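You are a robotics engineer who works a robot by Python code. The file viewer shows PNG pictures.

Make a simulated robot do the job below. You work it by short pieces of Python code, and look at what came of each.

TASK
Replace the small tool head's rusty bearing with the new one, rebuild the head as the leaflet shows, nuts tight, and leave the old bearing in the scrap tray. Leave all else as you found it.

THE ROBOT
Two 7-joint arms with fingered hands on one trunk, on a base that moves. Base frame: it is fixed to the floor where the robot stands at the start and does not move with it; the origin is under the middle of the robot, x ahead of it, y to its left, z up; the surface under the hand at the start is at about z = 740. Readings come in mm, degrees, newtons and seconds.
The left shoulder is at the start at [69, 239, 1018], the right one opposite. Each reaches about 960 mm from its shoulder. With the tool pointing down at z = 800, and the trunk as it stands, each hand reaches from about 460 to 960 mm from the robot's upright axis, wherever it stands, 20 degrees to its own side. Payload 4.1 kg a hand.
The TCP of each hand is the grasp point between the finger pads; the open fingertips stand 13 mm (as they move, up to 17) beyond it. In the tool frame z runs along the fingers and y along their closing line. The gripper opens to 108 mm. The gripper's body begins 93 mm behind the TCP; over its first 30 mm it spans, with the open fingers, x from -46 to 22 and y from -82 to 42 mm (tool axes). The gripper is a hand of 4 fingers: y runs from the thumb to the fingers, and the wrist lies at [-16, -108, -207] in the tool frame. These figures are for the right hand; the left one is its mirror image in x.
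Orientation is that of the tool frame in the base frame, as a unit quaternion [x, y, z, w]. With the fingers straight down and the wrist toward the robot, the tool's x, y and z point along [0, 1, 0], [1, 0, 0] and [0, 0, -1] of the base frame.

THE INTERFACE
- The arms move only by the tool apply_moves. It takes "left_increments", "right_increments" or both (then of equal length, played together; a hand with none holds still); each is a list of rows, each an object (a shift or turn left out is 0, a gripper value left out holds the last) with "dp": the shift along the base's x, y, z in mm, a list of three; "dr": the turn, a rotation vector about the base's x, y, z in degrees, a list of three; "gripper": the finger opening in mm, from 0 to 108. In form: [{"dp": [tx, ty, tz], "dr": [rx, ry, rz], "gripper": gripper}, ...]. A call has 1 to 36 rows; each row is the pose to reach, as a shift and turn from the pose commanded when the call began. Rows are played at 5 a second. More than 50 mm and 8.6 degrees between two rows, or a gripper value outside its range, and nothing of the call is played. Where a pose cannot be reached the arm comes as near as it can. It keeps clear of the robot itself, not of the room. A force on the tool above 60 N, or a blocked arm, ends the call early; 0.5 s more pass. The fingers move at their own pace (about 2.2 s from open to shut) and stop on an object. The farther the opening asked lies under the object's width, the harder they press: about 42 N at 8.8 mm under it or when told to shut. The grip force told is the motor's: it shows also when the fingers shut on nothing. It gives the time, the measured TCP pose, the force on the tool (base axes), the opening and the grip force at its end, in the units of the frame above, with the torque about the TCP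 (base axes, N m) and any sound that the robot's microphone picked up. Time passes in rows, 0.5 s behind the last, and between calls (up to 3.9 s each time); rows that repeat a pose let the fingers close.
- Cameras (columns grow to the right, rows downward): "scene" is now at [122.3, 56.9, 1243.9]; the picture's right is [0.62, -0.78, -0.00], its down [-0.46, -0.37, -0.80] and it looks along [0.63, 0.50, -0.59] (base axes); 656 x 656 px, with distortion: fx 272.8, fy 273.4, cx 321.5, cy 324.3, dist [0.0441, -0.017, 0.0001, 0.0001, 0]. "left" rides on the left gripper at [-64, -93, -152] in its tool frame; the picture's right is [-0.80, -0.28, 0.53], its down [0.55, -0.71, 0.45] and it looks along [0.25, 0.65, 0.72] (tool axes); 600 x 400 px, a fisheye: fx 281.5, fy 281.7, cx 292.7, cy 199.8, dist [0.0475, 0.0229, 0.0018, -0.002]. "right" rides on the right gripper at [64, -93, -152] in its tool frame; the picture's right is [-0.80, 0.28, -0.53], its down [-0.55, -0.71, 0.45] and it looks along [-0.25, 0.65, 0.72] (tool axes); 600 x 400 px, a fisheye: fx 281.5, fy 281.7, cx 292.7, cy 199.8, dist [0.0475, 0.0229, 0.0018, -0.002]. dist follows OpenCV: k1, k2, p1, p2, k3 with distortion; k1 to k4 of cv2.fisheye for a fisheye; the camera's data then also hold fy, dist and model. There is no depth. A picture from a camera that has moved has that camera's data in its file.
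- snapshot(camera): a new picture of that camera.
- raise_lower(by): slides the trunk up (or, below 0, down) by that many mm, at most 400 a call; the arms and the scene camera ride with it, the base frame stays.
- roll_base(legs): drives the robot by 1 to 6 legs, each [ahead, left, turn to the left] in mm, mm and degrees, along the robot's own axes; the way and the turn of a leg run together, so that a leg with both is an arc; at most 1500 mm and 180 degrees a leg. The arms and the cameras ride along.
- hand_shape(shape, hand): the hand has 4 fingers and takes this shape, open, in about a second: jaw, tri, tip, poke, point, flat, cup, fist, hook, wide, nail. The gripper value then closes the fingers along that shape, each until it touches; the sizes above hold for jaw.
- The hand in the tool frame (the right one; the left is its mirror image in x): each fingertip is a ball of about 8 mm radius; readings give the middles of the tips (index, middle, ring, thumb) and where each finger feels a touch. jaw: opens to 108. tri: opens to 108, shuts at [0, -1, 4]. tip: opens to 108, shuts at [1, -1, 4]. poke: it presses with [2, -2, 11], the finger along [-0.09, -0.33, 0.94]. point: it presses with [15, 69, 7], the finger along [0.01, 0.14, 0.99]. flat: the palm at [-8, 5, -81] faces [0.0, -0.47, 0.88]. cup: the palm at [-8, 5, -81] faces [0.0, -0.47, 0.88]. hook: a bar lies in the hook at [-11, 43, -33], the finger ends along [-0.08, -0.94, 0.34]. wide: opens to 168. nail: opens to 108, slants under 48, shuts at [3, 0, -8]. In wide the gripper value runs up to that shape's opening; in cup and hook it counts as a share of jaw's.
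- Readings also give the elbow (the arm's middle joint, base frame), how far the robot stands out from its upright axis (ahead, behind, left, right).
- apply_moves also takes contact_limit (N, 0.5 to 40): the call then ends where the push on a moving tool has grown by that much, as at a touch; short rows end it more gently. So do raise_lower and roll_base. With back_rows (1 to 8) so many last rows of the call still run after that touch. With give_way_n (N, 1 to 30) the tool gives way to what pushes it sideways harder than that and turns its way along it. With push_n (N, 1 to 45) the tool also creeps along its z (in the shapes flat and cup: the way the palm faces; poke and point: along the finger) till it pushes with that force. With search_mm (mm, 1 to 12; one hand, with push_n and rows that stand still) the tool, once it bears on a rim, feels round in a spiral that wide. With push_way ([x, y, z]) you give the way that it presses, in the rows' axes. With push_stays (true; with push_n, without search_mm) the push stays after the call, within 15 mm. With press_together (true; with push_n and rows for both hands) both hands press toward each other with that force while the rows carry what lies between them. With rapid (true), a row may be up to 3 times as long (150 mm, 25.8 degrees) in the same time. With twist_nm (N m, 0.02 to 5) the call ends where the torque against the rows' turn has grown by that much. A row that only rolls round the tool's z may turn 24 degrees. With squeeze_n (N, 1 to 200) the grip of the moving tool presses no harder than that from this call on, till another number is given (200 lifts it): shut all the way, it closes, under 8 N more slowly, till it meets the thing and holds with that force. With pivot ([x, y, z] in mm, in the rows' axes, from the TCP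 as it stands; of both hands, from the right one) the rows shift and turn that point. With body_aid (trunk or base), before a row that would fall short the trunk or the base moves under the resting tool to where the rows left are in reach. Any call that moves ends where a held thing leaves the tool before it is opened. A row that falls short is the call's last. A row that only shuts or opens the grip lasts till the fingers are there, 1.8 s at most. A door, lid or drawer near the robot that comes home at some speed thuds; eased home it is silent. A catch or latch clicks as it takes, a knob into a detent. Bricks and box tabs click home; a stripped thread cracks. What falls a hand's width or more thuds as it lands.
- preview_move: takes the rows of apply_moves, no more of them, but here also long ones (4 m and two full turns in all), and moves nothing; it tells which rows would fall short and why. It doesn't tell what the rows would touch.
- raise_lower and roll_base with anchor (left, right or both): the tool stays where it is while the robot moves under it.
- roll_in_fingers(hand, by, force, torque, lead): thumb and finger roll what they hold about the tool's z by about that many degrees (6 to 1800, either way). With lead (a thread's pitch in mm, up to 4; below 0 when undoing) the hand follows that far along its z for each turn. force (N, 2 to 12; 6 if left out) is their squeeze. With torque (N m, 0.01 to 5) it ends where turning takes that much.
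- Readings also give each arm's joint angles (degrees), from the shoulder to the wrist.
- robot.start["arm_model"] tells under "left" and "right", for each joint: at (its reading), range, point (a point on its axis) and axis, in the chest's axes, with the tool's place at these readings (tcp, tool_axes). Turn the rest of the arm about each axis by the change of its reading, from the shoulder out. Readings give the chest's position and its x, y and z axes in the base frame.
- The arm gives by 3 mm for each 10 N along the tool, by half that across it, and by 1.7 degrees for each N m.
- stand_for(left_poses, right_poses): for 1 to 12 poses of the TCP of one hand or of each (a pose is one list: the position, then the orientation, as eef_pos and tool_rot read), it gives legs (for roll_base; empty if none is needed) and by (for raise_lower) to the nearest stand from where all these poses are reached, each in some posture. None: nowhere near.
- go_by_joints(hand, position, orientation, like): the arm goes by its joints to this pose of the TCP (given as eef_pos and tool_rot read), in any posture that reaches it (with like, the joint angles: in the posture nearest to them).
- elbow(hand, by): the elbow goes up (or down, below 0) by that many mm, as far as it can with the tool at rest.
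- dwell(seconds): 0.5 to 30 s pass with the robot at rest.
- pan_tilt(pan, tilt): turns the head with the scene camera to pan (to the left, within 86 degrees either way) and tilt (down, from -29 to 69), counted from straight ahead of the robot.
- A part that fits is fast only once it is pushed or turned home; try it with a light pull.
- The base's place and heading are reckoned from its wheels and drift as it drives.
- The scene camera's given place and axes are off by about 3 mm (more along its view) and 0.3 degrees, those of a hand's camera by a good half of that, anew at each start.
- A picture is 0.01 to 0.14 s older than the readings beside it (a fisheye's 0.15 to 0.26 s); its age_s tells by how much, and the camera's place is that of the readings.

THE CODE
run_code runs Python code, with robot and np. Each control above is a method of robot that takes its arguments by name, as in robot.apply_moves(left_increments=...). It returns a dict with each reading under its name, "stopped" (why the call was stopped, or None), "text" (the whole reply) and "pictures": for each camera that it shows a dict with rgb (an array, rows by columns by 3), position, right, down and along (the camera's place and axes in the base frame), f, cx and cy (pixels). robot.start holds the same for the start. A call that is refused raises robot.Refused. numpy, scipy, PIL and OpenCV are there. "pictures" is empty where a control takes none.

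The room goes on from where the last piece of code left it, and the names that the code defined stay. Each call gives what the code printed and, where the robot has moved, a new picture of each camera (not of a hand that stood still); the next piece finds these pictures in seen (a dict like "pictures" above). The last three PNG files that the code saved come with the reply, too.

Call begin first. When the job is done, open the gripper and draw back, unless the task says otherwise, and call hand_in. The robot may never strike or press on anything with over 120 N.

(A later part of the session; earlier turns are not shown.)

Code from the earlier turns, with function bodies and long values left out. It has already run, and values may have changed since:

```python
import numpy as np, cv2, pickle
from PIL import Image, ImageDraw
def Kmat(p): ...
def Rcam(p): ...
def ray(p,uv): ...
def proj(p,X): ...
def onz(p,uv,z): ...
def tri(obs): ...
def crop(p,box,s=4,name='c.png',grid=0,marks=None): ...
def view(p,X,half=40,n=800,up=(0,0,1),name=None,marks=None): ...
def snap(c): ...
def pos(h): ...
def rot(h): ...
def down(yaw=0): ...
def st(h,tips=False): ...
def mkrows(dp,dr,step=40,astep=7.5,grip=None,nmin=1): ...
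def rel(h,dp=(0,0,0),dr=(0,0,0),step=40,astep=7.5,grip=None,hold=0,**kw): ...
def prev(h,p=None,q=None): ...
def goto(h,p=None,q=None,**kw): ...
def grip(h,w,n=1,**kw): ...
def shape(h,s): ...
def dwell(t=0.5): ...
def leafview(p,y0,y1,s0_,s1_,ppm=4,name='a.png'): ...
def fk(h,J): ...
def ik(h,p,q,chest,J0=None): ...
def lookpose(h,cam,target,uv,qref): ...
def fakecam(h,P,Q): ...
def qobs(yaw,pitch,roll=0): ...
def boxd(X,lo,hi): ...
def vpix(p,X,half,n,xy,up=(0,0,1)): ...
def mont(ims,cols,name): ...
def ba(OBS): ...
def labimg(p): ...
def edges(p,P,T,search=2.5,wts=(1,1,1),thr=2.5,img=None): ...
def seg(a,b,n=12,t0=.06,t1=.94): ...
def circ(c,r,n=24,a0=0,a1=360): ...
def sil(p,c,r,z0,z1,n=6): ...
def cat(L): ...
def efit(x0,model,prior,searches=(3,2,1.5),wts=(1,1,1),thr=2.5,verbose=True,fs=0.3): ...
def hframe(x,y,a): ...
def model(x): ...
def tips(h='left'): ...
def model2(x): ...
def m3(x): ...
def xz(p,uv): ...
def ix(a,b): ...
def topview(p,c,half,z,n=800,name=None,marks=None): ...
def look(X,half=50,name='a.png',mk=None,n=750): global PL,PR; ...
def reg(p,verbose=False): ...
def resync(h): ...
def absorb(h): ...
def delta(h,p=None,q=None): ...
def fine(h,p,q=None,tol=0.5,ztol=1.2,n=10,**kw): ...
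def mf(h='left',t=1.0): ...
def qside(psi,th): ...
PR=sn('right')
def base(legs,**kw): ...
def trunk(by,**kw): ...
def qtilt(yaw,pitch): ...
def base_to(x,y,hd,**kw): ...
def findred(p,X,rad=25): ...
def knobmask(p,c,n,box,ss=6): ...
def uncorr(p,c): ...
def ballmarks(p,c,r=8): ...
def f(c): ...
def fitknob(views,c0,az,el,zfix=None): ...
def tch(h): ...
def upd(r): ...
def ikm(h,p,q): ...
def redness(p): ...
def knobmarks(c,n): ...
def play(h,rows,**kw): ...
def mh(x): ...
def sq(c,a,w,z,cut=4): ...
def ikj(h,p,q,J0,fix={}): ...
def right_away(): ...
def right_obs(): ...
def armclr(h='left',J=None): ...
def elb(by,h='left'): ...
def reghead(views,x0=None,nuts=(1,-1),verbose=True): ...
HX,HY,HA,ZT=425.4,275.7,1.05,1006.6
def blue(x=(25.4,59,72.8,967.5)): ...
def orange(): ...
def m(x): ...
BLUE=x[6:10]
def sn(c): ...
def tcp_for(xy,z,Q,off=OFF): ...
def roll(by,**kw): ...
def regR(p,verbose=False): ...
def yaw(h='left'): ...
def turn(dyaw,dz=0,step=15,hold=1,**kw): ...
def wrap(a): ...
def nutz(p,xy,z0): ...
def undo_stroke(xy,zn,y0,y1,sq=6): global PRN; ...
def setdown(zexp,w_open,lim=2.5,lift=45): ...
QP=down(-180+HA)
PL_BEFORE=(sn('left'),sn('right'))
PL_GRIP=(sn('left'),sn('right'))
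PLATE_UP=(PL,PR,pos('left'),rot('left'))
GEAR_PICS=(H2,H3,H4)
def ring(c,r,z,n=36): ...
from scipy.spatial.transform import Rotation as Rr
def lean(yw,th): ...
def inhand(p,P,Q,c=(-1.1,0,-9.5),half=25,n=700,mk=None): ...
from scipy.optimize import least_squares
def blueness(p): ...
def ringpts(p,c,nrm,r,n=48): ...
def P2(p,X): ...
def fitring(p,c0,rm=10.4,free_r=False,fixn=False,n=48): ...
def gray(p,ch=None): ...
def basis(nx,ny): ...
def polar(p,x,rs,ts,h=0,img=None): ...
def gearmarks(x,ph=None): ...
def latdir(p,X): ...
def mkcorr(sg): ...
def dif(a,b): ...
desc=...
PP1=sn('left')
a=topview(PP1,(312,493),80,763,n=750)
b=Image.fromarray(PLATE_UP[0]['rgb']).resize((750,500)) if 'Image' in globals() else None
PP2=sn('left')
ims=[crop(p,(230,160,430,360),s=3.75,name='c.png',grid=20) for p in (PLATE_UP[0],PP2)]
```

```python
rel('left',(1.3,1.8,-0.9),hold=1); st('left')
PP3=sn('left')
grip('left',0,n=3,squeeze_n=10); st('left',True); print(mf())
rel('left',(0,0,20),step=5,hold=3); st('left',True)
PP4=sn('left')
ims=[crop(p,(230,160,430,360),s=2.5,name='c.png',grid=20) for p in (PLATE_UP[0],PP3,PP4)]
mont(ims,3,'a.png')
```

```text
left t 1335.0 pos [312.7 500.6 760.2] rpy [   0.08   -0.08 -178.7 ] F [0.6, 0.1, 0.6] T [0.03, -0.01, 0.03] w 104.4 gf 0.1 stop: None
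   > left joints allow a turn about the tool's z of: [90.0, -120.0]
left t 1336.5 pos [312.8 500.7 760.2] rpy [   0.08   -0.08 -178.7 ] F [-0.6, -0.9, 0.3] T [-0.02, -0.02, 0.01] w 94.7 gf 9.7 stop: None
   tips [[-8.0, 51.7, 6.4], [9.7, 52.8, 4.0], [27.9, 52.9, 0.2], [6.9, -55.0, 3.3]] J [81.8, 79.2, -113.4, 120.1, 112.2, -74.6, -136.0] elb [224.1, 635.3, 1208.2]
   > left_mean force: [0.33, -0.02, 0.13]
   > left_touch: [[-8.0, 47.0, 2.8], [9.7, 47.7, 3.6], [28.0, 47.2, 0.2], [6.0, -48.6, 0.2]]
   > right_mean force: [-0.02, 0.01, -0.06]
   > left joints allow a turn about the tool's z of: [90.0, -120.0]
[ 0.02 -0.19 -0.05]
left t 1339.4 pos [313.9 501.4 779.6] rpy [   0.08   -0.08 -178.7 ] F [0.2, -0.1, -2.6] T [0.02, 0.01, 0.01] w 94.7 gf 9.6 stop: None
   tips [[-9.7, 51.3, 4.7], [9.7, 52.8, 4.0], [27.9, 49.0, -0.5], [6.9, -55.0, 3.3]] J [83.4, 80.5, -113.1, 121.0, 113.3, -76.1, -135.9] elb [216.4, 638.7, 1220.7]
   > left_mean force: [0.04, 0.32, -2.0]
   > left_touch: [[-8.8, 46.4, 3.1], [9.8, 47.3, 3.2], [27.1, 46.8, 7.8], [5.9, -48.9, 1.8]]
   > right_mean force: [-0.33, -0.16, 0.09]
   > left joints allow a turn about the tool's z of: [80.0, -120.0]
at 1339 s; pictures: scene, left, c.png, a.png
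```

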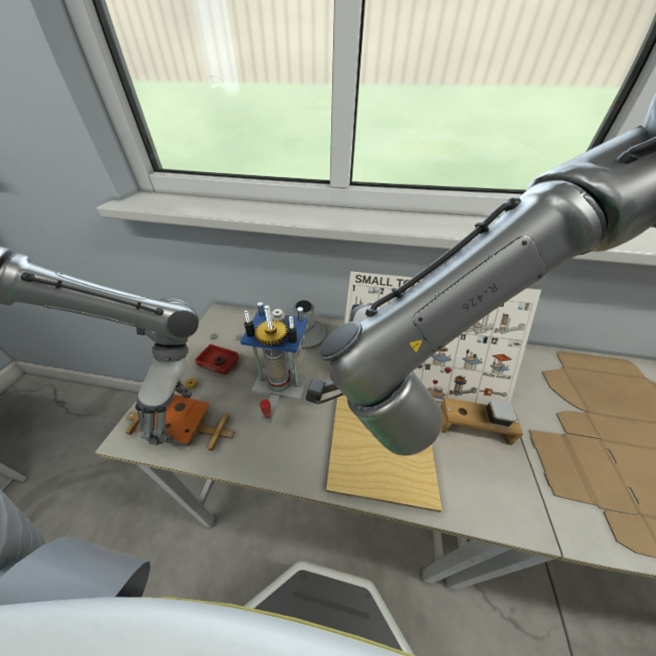

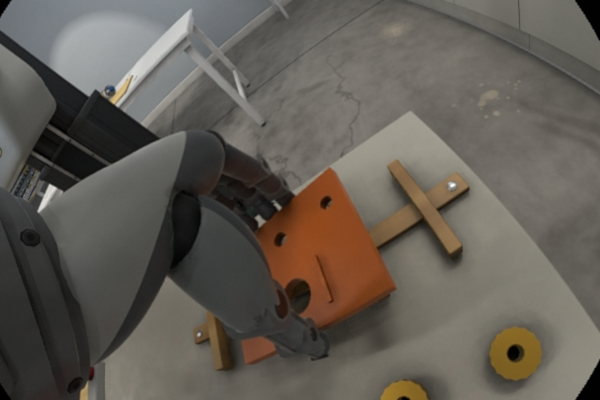

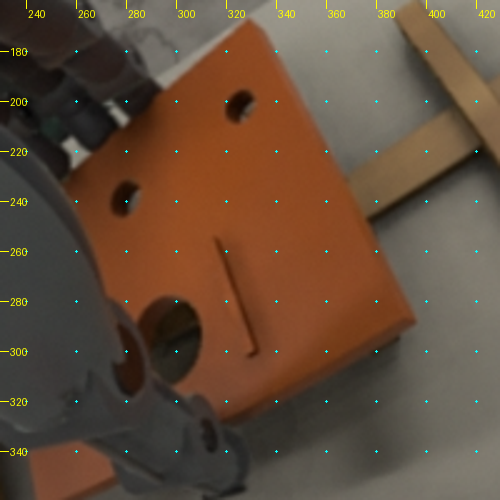

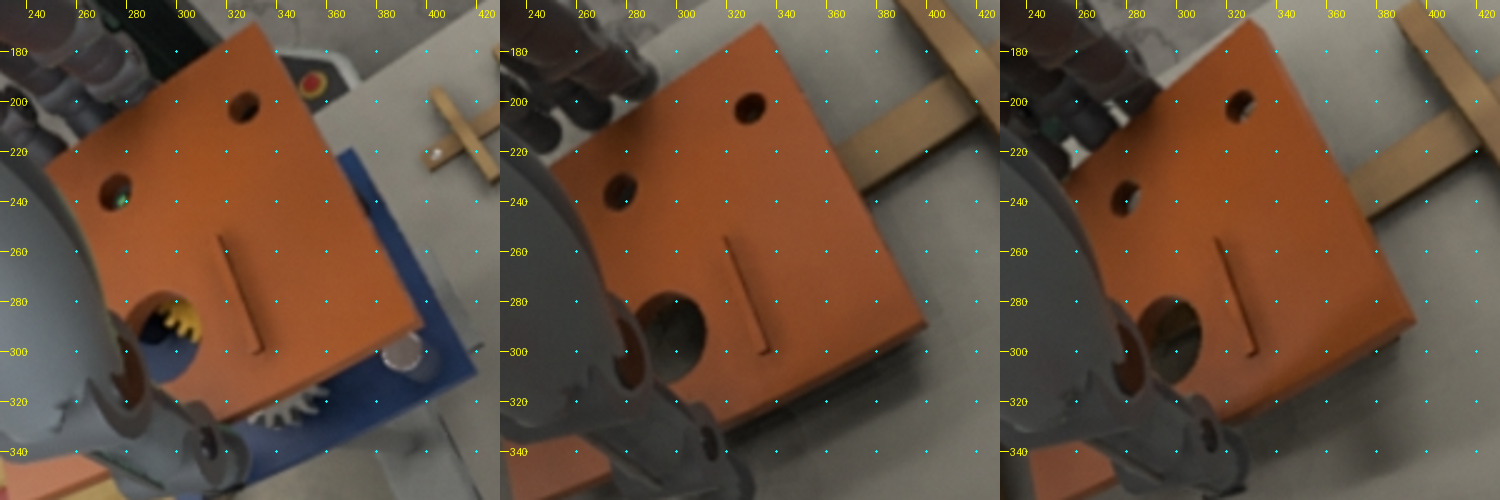

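```python
ims=[crop(p,(230,150,430,370),s=3.4,name='c.png',grid=10) for p in (PP3,PP4)]
mont(ims,2,'a.png')
def pnp(p,uv,M,x0):
    def res(x):
        R_=Rr.from_rotvec(np.radians(x[3:6])); return (P2(p,R_.apply(M)+x[:3])-uv).ravel()
    s=least_squares(res,x0); return s.x,np.abs(s.fun).max()
M=np.array([[0,0,0],[0,44.6,0],[45.5,0,0],[-25.4,59,0],[72.8,59,0]])
print(pnp(PP3,np.array([[277.3,236],[329.3,202.7],[295.5,294],[333.5,168.5],[398.5,287]]),M,[287,491,763,0,0,1]))
print(pnp(PP4,np.array([[280,239],[325.5,202],[296.5,296],[329,167],[390,281]]),M,[287,491,783,0,0,1]))
```

```text
(array([288.68, 491.8 , 763.17,  -0.3 ,  -0.16,   0.93]), np.float64(0.9298460056905924))
(array([290.2 , 492.72, 777.1 ,  10.39,  -5.42,   2.03]), np.float64(1.693055280691624))
at 1339 s; pictures: c.png, a.png
```

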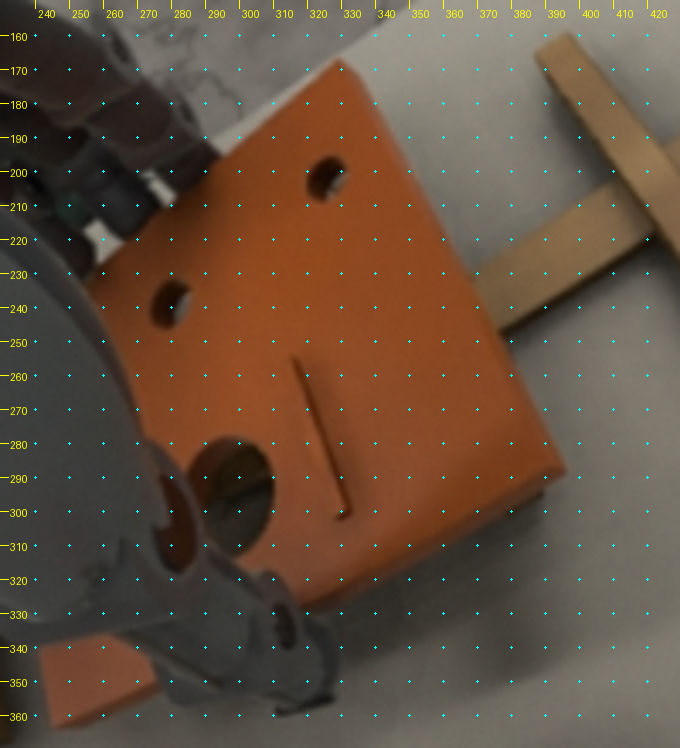

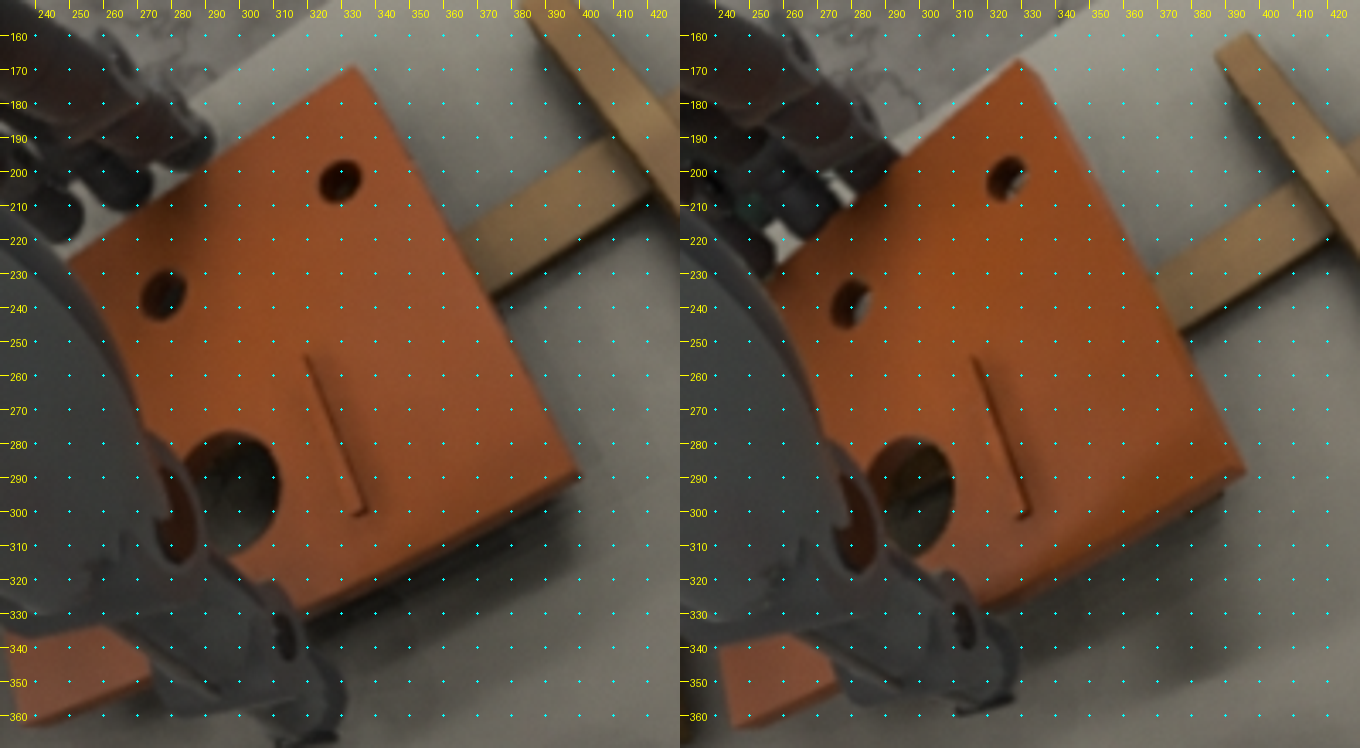

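```python
rel('left',(-1,0,-18),step=2,contact_limit=4); st('left',True); print(mf())
PP5=sn('left')
crop(PP5,(230,150,430,370),s=3.4,name='a.png',grid=10)
```

```text
left t 1342.0 pos [312.7 499.7 766.8] rpy [   0.24   -0.25 -178.7 ] F [0.2, 0.1, -0.9] T [-0.07, 0.07, -0.02] w 94.1 gf 10.0 stop: stopped in row 10 (left hand): the force on the tool changed by as much as was asked; the commanded pose now lies on the row's line, as far along as the tool got
   tips [[-9.7, 51.3, 4.7], [9.3, 53.0, 3.8], [27.0, 49.6, -0.3], [7.4, -55.8, 2.4]] J [81.6, 79.3, -113.0, 120.1, 112.4, -74.9, -136.1] elb [221.6, 636.9, 1211.4]
   > left_touch: [[-8.7, 46.3, 4.1], [10.1, 47.1, 4.0], [27.0, 46.0, 3.7], [5.5, -48.5, 0.5]]
   > left joints allow a turn about the tool's z of: [90.0, -120.0]
   > stopped in row 10 (left hand): the force on the tool changed by as much as was asked; the commanded pose now lies on the row's line, as far along as the tool got
[-0.17 -0.04 -0.5 ]
at 1343 s; pictures: scene, left, a.png
```

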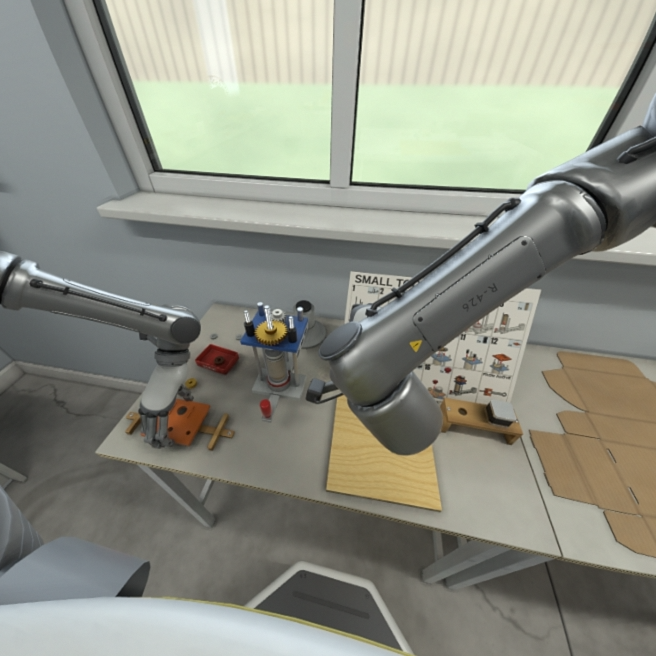

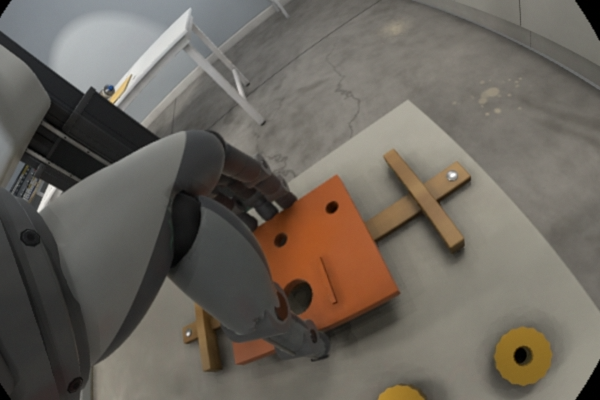

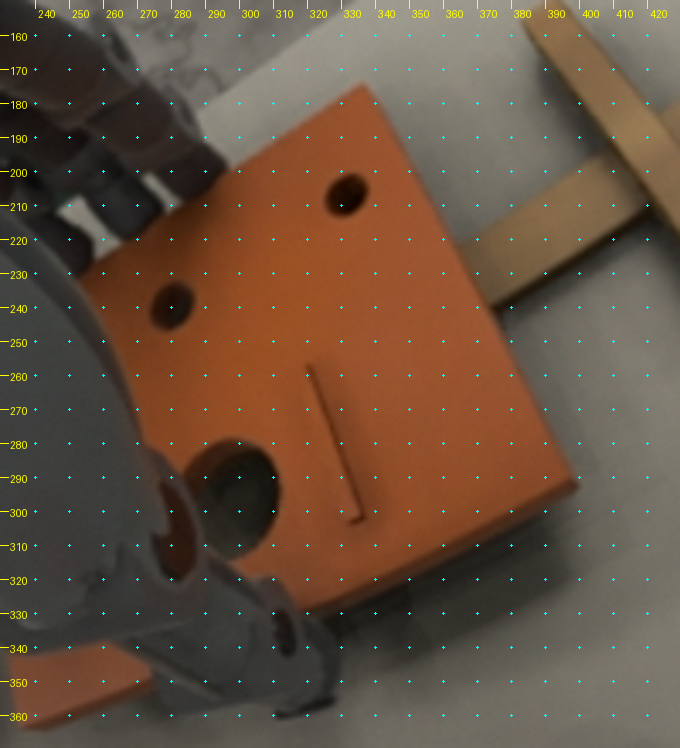

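```python
a=view(PL_GRIP[1],np.array([440,280,1010.]),half=75,n=750); b=view(PLATE_UP[1],np.array([440,280,1050.]),half=75,n=750)
mont([a,b],2,'a.png')
ims=[crop(p,(230,150,430,370),s=2.5,name='c.png',grid=20) for p in (PL_BEFORE[0],PL_GRIP[0],PLATE_UP[0])]
mont(ims,3,'b.png')
```

```text
at 1343 s; pictures: a.png, c.png, b.png
```

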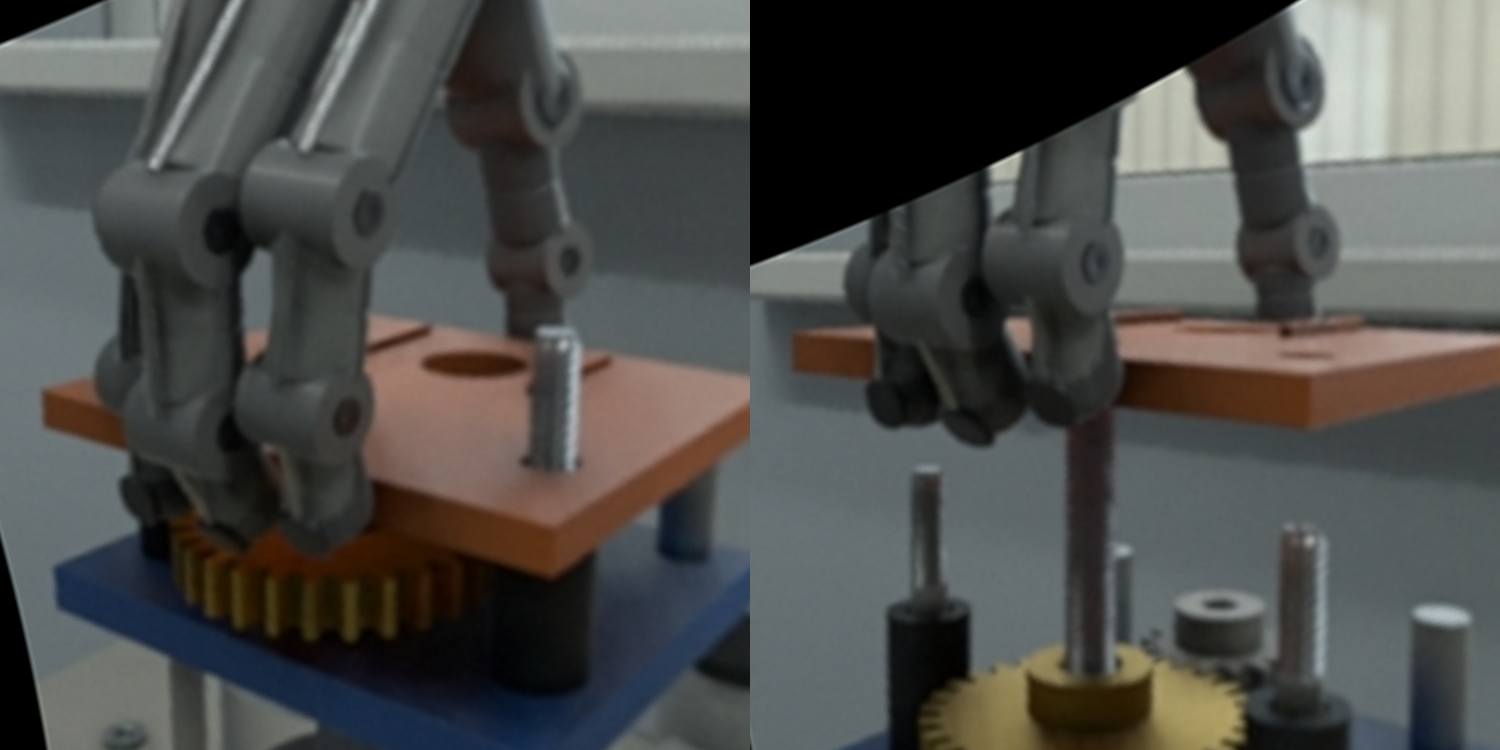

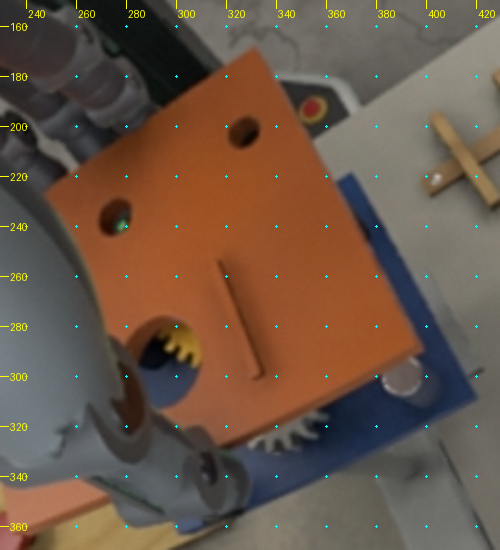

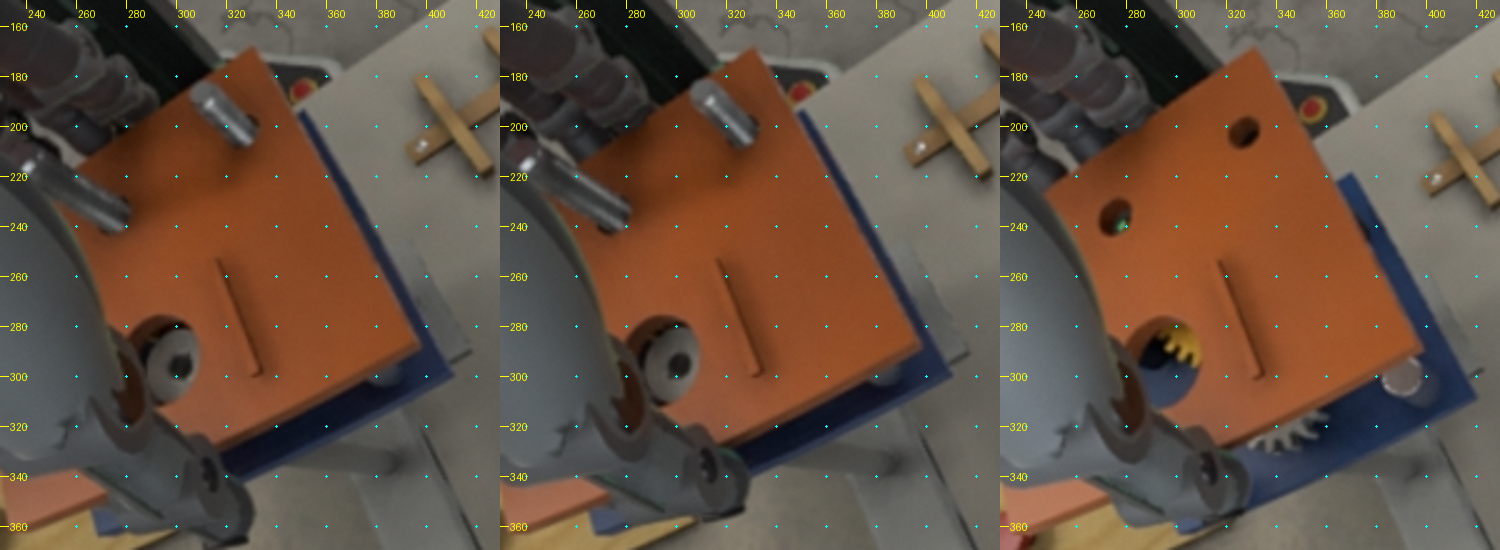

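```python
rel('left',(0,0,-2.5),step=1.2,contact_limit=5); st('left')
grip('left',108,n=4); st('left',True)
fine('left',np.array([313.0,501.3,757.5]),QP,ztol=0.6); st('left',True); print(mf())
PP6=sn('left')
ims=[crop(p,(230,150,430,370),s=3.4,name='c.png',grid=10) for p in (PL_BEFORE[0],PP6)]
mont(ims,2,'a.png')
```

```text
left t 1344.2 pos [311.8 501.  764.7] rpy [   0.24   -0.57 -178.7 ] F [0.1, -0.3, 4.1] T [-0.05, 0.26, 0.0] w 94.8 gf 10.2 stop: None
   > left_touch: [[-9.5, 46.1, 4.3], [10.4, 45.4, 4.7], [27.1, 47.0, 3.0], [5.1, -49.8, 1.1]]
   > left joints allow a turn about the tool's z of: [90.0, -120.0]
left t 1346.3 pos [311.8 500.9 764.7] rpy [   0.24   -0.57 -178.7 ] F [1.1, -0.6, -0.4] T [-0.02, -0.02, -0.02] w 104.3 gf 0.0 stop: None
   tips [[-8.6, 60.8, 3.9], [9.2, 61.3, 4.2], [27.9, 63.1, -0.2], [6.6, -61.8, 2.6]] J [81.3, 79.1, -112.9, 119.7, 112.6, -75.0, -136.3] elb [221.3, 636.3, 1211.7]
   > left_mean force: [0.04, -0.01, -0.21]
   > right_mean force: [0.19, -0.08, -0.06]
   > left joints allow a turn about the tool's z of: [90.0, -120.0]
left t 1348.9 pos [313.2 500.9 757.4] rpy [   0.      0.16 -178.87] F [-0.1, 0.1, -0.4] T [0.01, 0.01, -0.02] w 104.3 gf 0.1 stop: None
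   tips [[-8.6, 60.8, 3.9], [9.2, 61.3, 4.2], [27.9, 63.1, -0.2], [6.6, -61.8, 2.6]] J [80.4, 78.8, -112.8, 119.7, 111.2, -74.0, -135.8] elb [223.3, 638.5, 1207.4]
   > left joints allow a turn about the tool's z of: [90.0, -120.0]
[ 0.33 -0.05  0.04]
at 1350 s; pictures: scene, left, c.png, a.png
```

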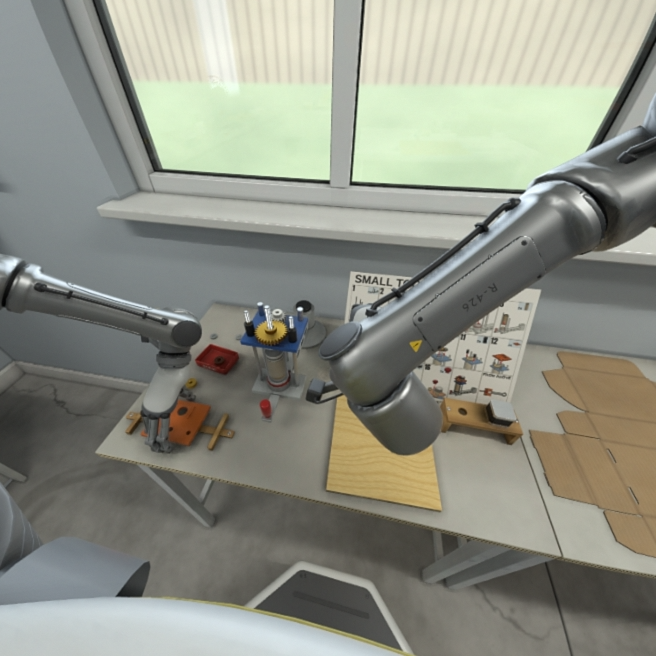

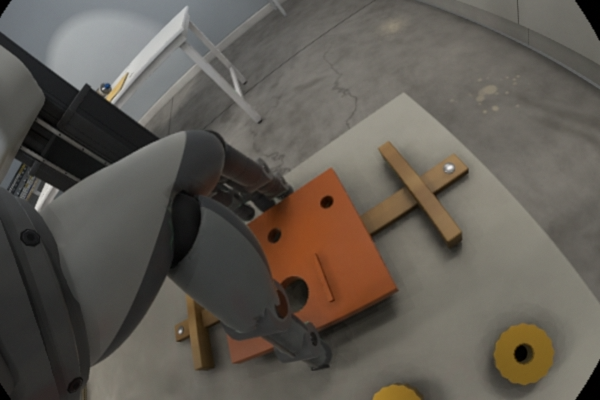

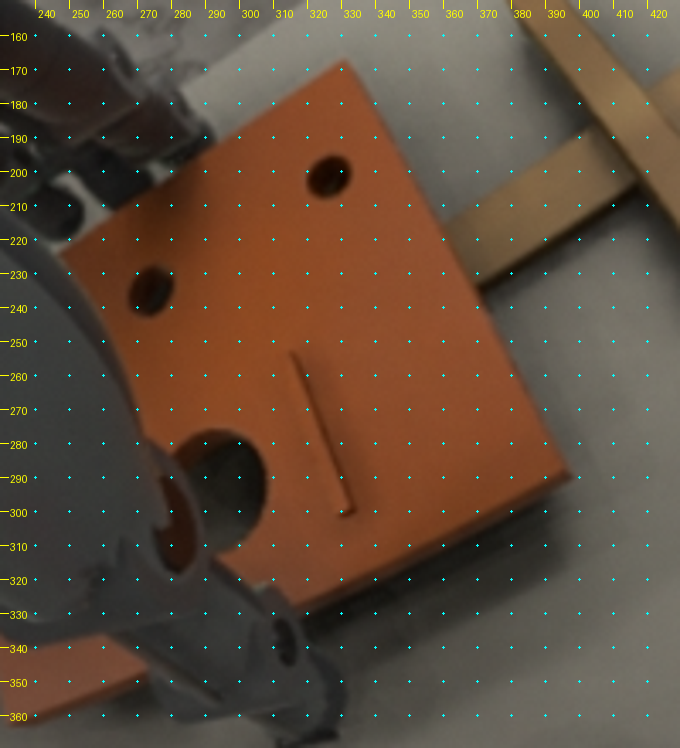

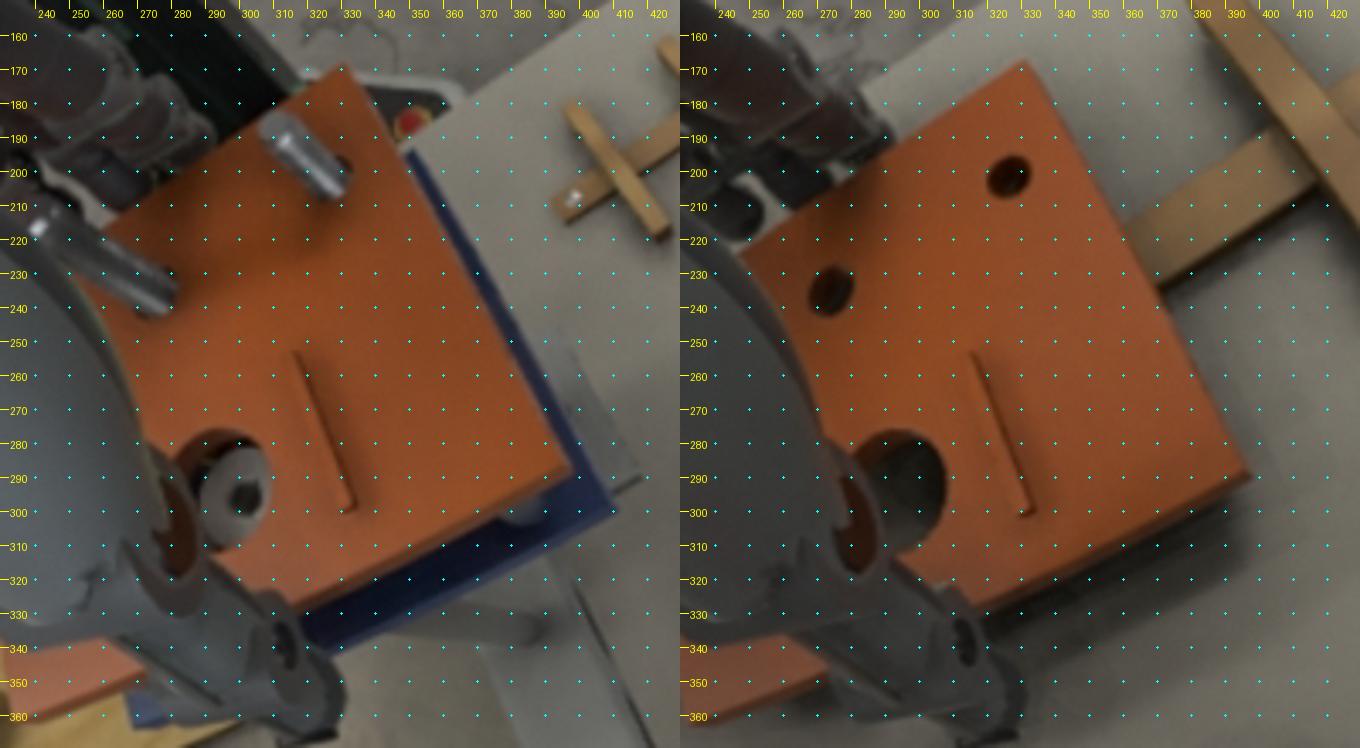

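```python
grip('left',0,n=3,squeeze_n=10); st('left',True)
PP7=sn('left')
rel('left',(0,0,10),step=3,hold=6); st('left',True)
PP8=sn('left')
ims=[crop(p,(230,150,430,370),s=2.5,name='c.png',grid=20) for p in (PLATE_UP[0],PP7,PP8)]
mont(ims,3,'a.png')
```

```text
left t 1351.8 pos [313.2 502.1 755.9] rpy [   0.      0.16 -178.87] F [1.2, 0.2, 0.4] T [0.03, 0.01, 0.01] w 92.6 gf 9.8 stop: None
   tips [[-8.5, 53.9, 4.7], [10.2, 54.0, 4.0], [27.9, 53.6, -0.1], [6.5, -53.9, 2.0]] J [80.4, 78.8, -112.8, 119.7, 111.2, -74.0, -135.9] elb [223.3, 638.5, 1207.4]
   > left_mean force: [0.18, -0.14, -0.02]
   > left_touch: [[-8.8, 47.9, 0.4], [10.6, 48.1, 2.9], [28.6, 48.5, -0.5], [6.2, -48.3, 0.4]]
   > right_mean force: [0.01, 0.18, 0.04]
   > left joints allow a turn about the tool's z of: [90.0, -120.0]
left t 1354.3 pos [314.1 501.5 768.1] rpy [   0.      0.16 -178.87] F [0.5, 0.4, -1.5] T [0.03, 0.02, 0.02] w 91.8 gf 10.2 stop: None
   tips [[-8.5, 53.9, 4.7], [10.2, 54.0, 4.0], [27.4, 54.4, -0.2], [6.5, -53.9, 2.0]] J [81.3, 79.8, -112.3, 120.4, 111.8, -75.2, -135.8] elb [219.6, 638.7, 1212.8]
   > left_mean force: [0.18, -0.04, -2.23]
   > left_touch: [[-8.4, 48.2, 0.0], [9.3, 48.3, 2.4], [27.2, 48.3, 0.2], [5.6, -46.9, 0.0]]
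   > right_mean force: [0.16, -0.02, -0.19]
   > left joints allow a turn about the tool's z of: [90.0, -120.0]
at 1354 s; pictures: scene, left, c.png, a.png
```

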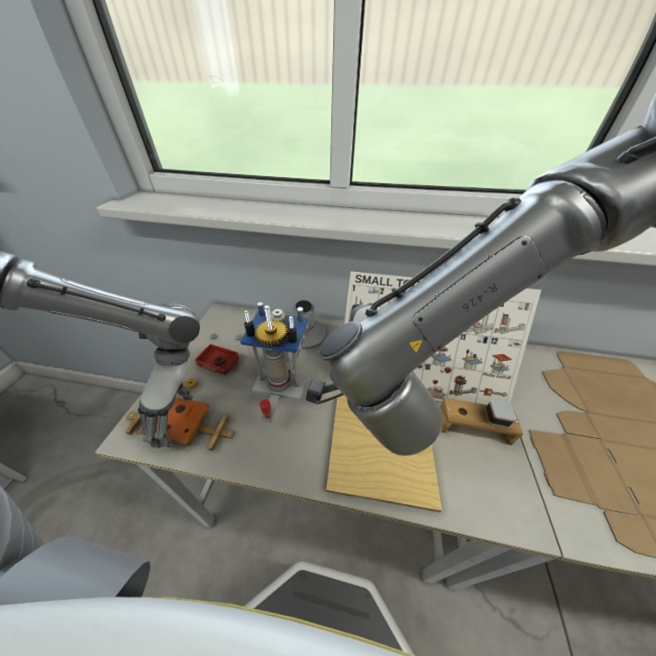

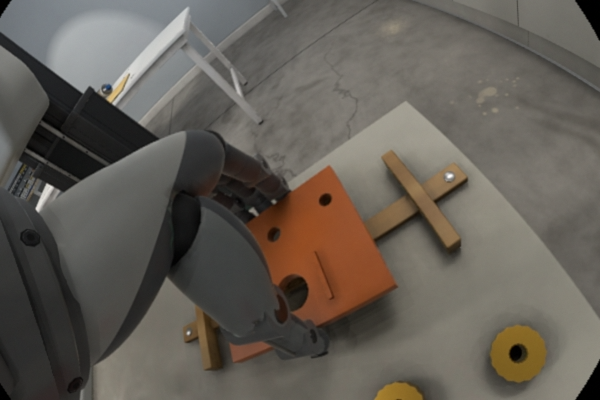

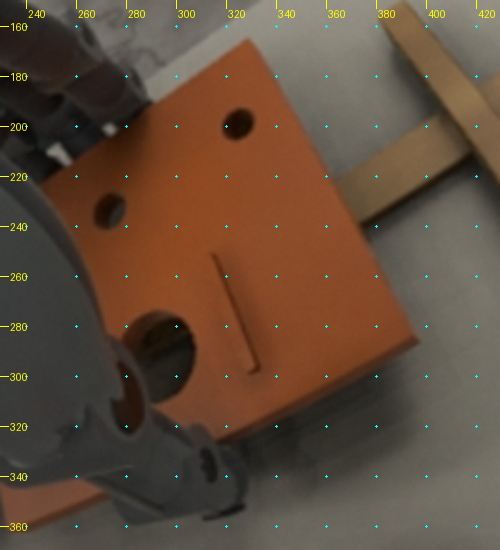

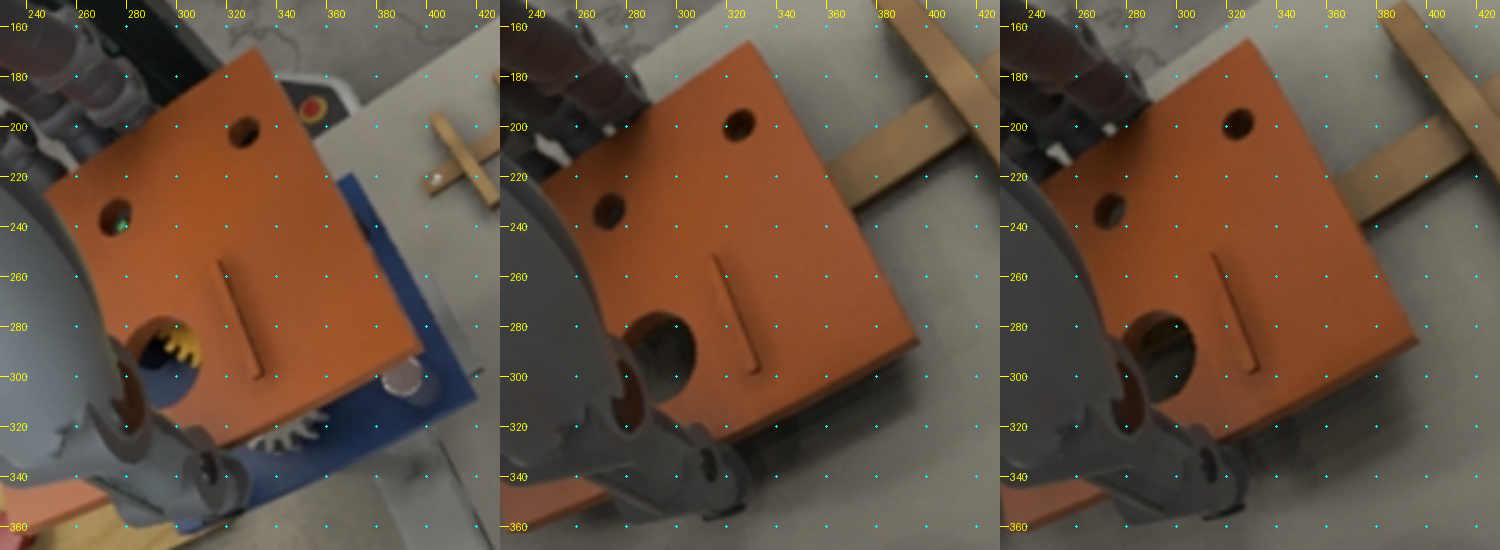

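```python
print(type(seg(np.zeros(3),np.ones(3),3)), seg(np.zeros(3),np.ones(3),3))
print(type(BLUE), np.array(BLUE).shape if not callable(BLUE) else 'fn')
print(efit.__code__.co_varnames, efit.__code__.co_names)
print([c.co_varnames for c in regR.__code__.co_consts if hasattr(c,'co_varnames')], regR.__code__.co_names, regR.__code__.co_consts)
goto('left',np.array([314,501,850.]),QP,step=25); print(tch('left'))
goto('left',np.array([330,490,1085.]),QP); print(tch('left'))
goto('left',np.array([450.5,284,1085.]),QP); print(tch('left'))
goto('left',np.array([450.5,284,1060.]),QP,contact_limit=4); st('left',True)
look(np.array([440,280,1050.]),half=75)
```

```text
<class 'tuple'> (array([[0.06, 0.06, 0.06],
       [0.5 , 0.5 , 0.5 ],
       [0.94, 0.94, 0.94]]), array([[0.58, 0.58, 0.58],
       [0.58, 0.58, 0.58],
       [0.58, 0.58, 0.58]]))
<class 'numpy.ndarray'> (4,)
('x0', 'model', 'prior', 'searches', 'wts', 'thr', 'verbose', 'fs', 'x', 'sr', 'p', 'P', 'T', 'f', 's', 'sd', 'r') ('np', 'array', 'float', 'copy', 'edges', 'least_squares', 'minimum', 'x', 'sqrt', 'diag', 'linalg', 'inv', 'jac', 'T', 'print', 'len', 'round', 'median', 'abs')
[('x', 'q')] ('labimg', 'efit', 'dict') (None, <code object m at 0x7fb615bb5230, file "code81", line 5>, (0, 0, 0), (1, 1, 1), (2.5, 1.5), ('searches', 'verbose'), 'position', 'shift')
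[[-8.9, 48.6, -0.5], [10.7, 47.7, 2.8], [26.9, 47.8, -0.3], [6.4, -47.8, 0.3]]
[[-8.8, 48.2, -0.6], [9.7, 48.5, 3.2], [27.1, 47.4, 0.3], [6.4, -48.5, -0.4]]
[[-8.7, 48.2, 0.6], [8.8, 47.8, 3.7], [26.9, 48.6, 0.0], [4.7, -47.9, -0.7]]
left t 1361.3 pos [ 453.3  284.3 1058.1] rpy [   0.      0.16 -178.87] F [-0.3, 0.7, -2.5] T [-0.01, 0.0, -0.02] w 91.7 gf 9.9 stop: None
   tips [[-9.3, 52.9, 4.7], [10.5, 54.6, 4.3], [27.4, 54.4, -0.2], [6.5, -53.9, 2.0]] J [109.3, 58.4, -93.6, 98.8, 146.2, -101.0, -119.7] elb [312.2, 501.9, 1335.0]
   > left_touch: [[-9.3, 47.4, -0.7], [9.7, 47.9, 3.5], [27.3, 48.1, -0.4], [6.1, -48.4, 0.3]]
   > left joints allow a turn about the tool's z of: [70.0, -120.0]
at 1361 s; pictures: scene, left, a.png
```

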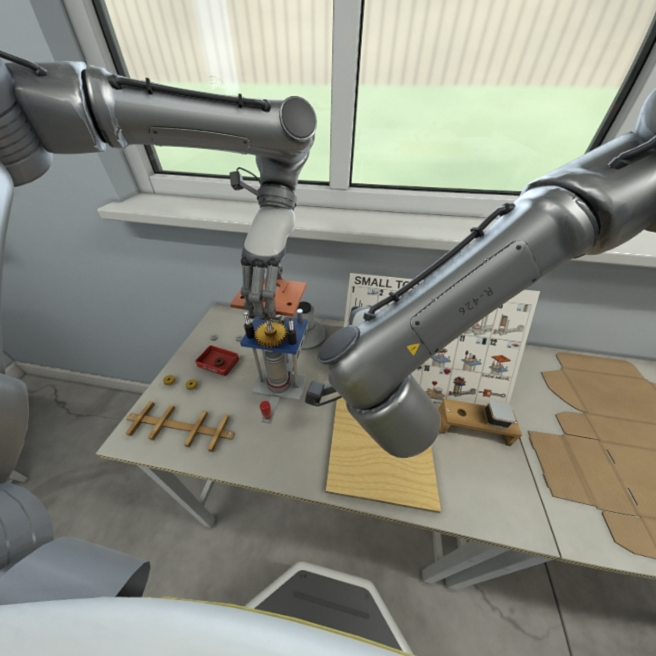

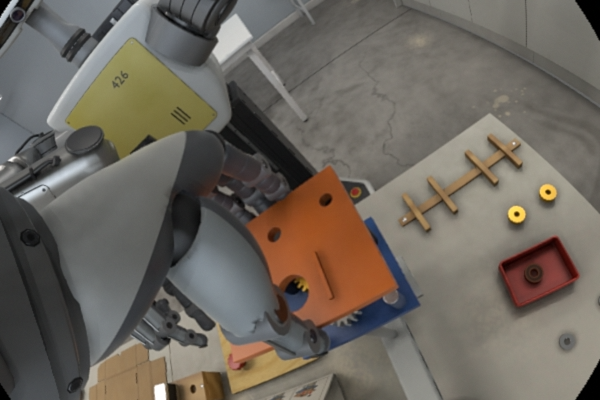

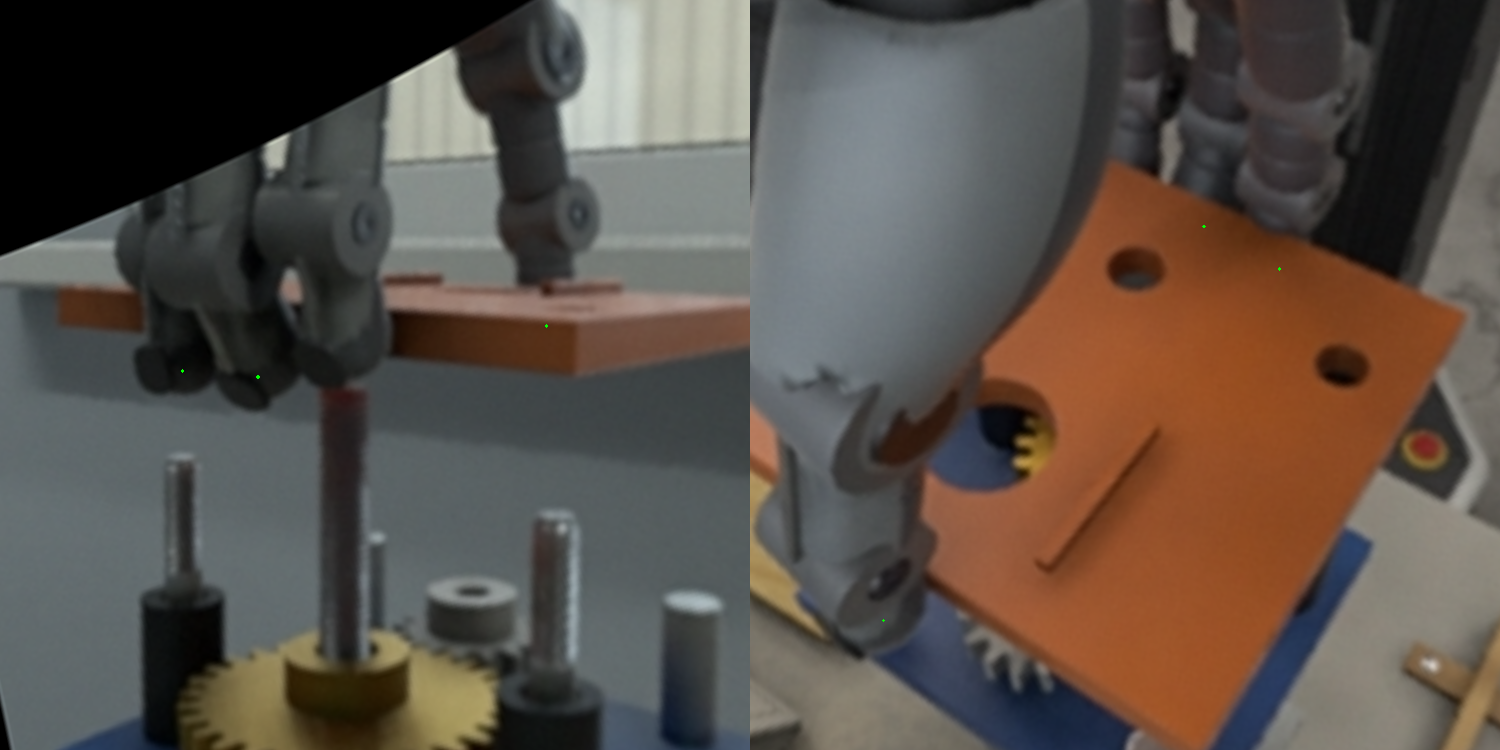

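```python
U0,U1,V1=-25.4,72.8,59.0
def plate_edges(x,which):
    R_=Rr.from_euler('xyz',[x[4],x[5],x[3]],degrees=True); c=np.array(x[:3])
    W=lambda u,v,z: c+R_.apply([u,v,z])
    L=[]
    if which=='R':
        for (u,v) in ((U0,V1),(U0,-V1),(U1,-V1)): L.append(seg(W(u,v,-8),W(u,v,0),6,0.25,0.75))
        L.append(seg(W(U0,-V1,-8),W(U1,-V1,-8),14)); L.append(seg(W(U0,-V1,0),W(U1,-V1,0),10))
        L.append(seg(W(U0,-V1,-8),W(U0,-32,-8),6)); L.append(seg(W(U0,-V1,0),W(U0,-32,0),6))
        L.append(seg(W(U0,V1,-8),W(U0,35,-8),5)); L.append(seg(W(U0,V1,0),W(U0,35,0),5))
    else:
        L.append(seg(W(U0,V1,0),W(U1,V1,0),16)); L.append(seg(W(U0,V1,0),W(U0,22,0),8)); L.append(seg(W(U1,V1,-8),W(U1,10,-8),10))
        for (u,v,r,a0,a1,n) in ((0,0,5.7,0,360,14),(0,44.6,4.75,0,360,12),(45.5,0,12,40,200,10)):
            P,T=circ(np.array([u,v,0.]),r,n,a0,a1); L.append((c+R_.apply(P),R_.apply(T)))
    return cat(L)
def fitplate(pR,pL,x0,verbose=False):
    pR=regR(pR); labimg(pR)
    if pL is not None: labimg(pL)
    def m(x):
        out=[(pR,*plate_edges(x,'R'))]
        if pL is not None: out.append((pL,*plate_edges(x,'L')))
        return out
    return efit(x0,m,(3,3,3,2,2,2),searches=(4,2.5,1.5),verbose=verbose)
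print('seated R',fitplate(PL_GRIP[1],None,[HX,HY,1006.6,1,0,0],True))
print('up R',fitplate(PLATE_UP[1],None,[HX,HY,1057.5,1,0,0],True))
print('now R',fitplate(PR,None,[HX+1,HY,1063.5,1,0,0],True))
print('up RL',fitplate(PLATE_UP[1],PLATE_UP[0],[HX,HY,1057.5,1,0,0],True))
print('now RL',fitplate(PR,PL,[HX+1,HY,1063.5,1,0,0],True))
```

```text
n/med res [(57, 0.1)]
seated R (array([ 428.78,  277.13, 1005.64,    0.77,    0.27,    0.03]), array([0.27, 0.22, 0.18, 0.14, 0.11, 0.17]))
n/med res [(63, 0.11)]
up R (array([ 429.53,  277.45, 1057.56,    0.5 ,    0.74,    0.22]), array([0.25, 0.18, 0.09, 0.09, 0.09, 0.13]))
n/med res [(64, 0.09)]
now R (array([ 432.46,  277.  , 1063.86,    0.67,    1.35,    0.42]), array([0.25, 0.18, 0.08, 0.09, 0.08, 0.12]))
n/med res [(55, 0.28), (69, 0.37)]
up RL (array([ 424.44,  275.42, 1058.14,    1.12,    0.85,    0.14]), array([0.12, 0.07, 0.1 , 0.08, 0.12, 0.14]))
n/med res [(57, 0.28), (66, 0.47)]
now RL (array([ 426.42,  273.95, 1064.56,    0.88,    1.57,    0.13]), array([0.1 , 0.08, 0.08, 0.07, 0.09, 0.13]))
at 1361 s; pictures: none, as the robot has not moved
```

```python
rel('left',(-2.7,0.7,-4.5),dr=(-1.0,-0.2,0),hold=1); st('left')
look(np.array([HX,HY,1052.]),half=40)
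print('now R',fitplate(PR,None,[HX+3,HY+1,1059.5,1,0,0],True))
print('now RL',fitplate(PR,PL,[HX,HY,1060,1,0,0],True))
```

```text
left t 1362.9 pos [ 447.3  285.8 1054.9] rpy [   0.98    0.48 -178.78] F [0.0, 0.1, -1.5] T [0.01, -0.03, -0.03] w 91.7 gf 10.3 stop: None
   > left_touch: [[-9.4, 47.8, -0.6], [9.2, 48.7, 3.0], [26.5, 47.6, -0.4], [6.6, -48.4, 0.2]]
   > left joints allow a turn about the tool's z of: [70.0, -120.0]
n/med res [(63, 0.18)]
now R (array([ 428.9 ,  278.48, 1059.61,    0.72,    0.28,    0.22]), array([0.25, 0.18, 0.09, 0.09, 0.09, 0.15]))
n/med res [(59, 0.3), (65, 0.41)]
now RL (array([ 423.32,  275.86, 1060.36,    1.15,    0.57,   -0.15]), array([0.1 , 0.07, 0.08, 0.07, 0.09, 0.14]))
at 1363 s; pictures: scene, left, a.png
```

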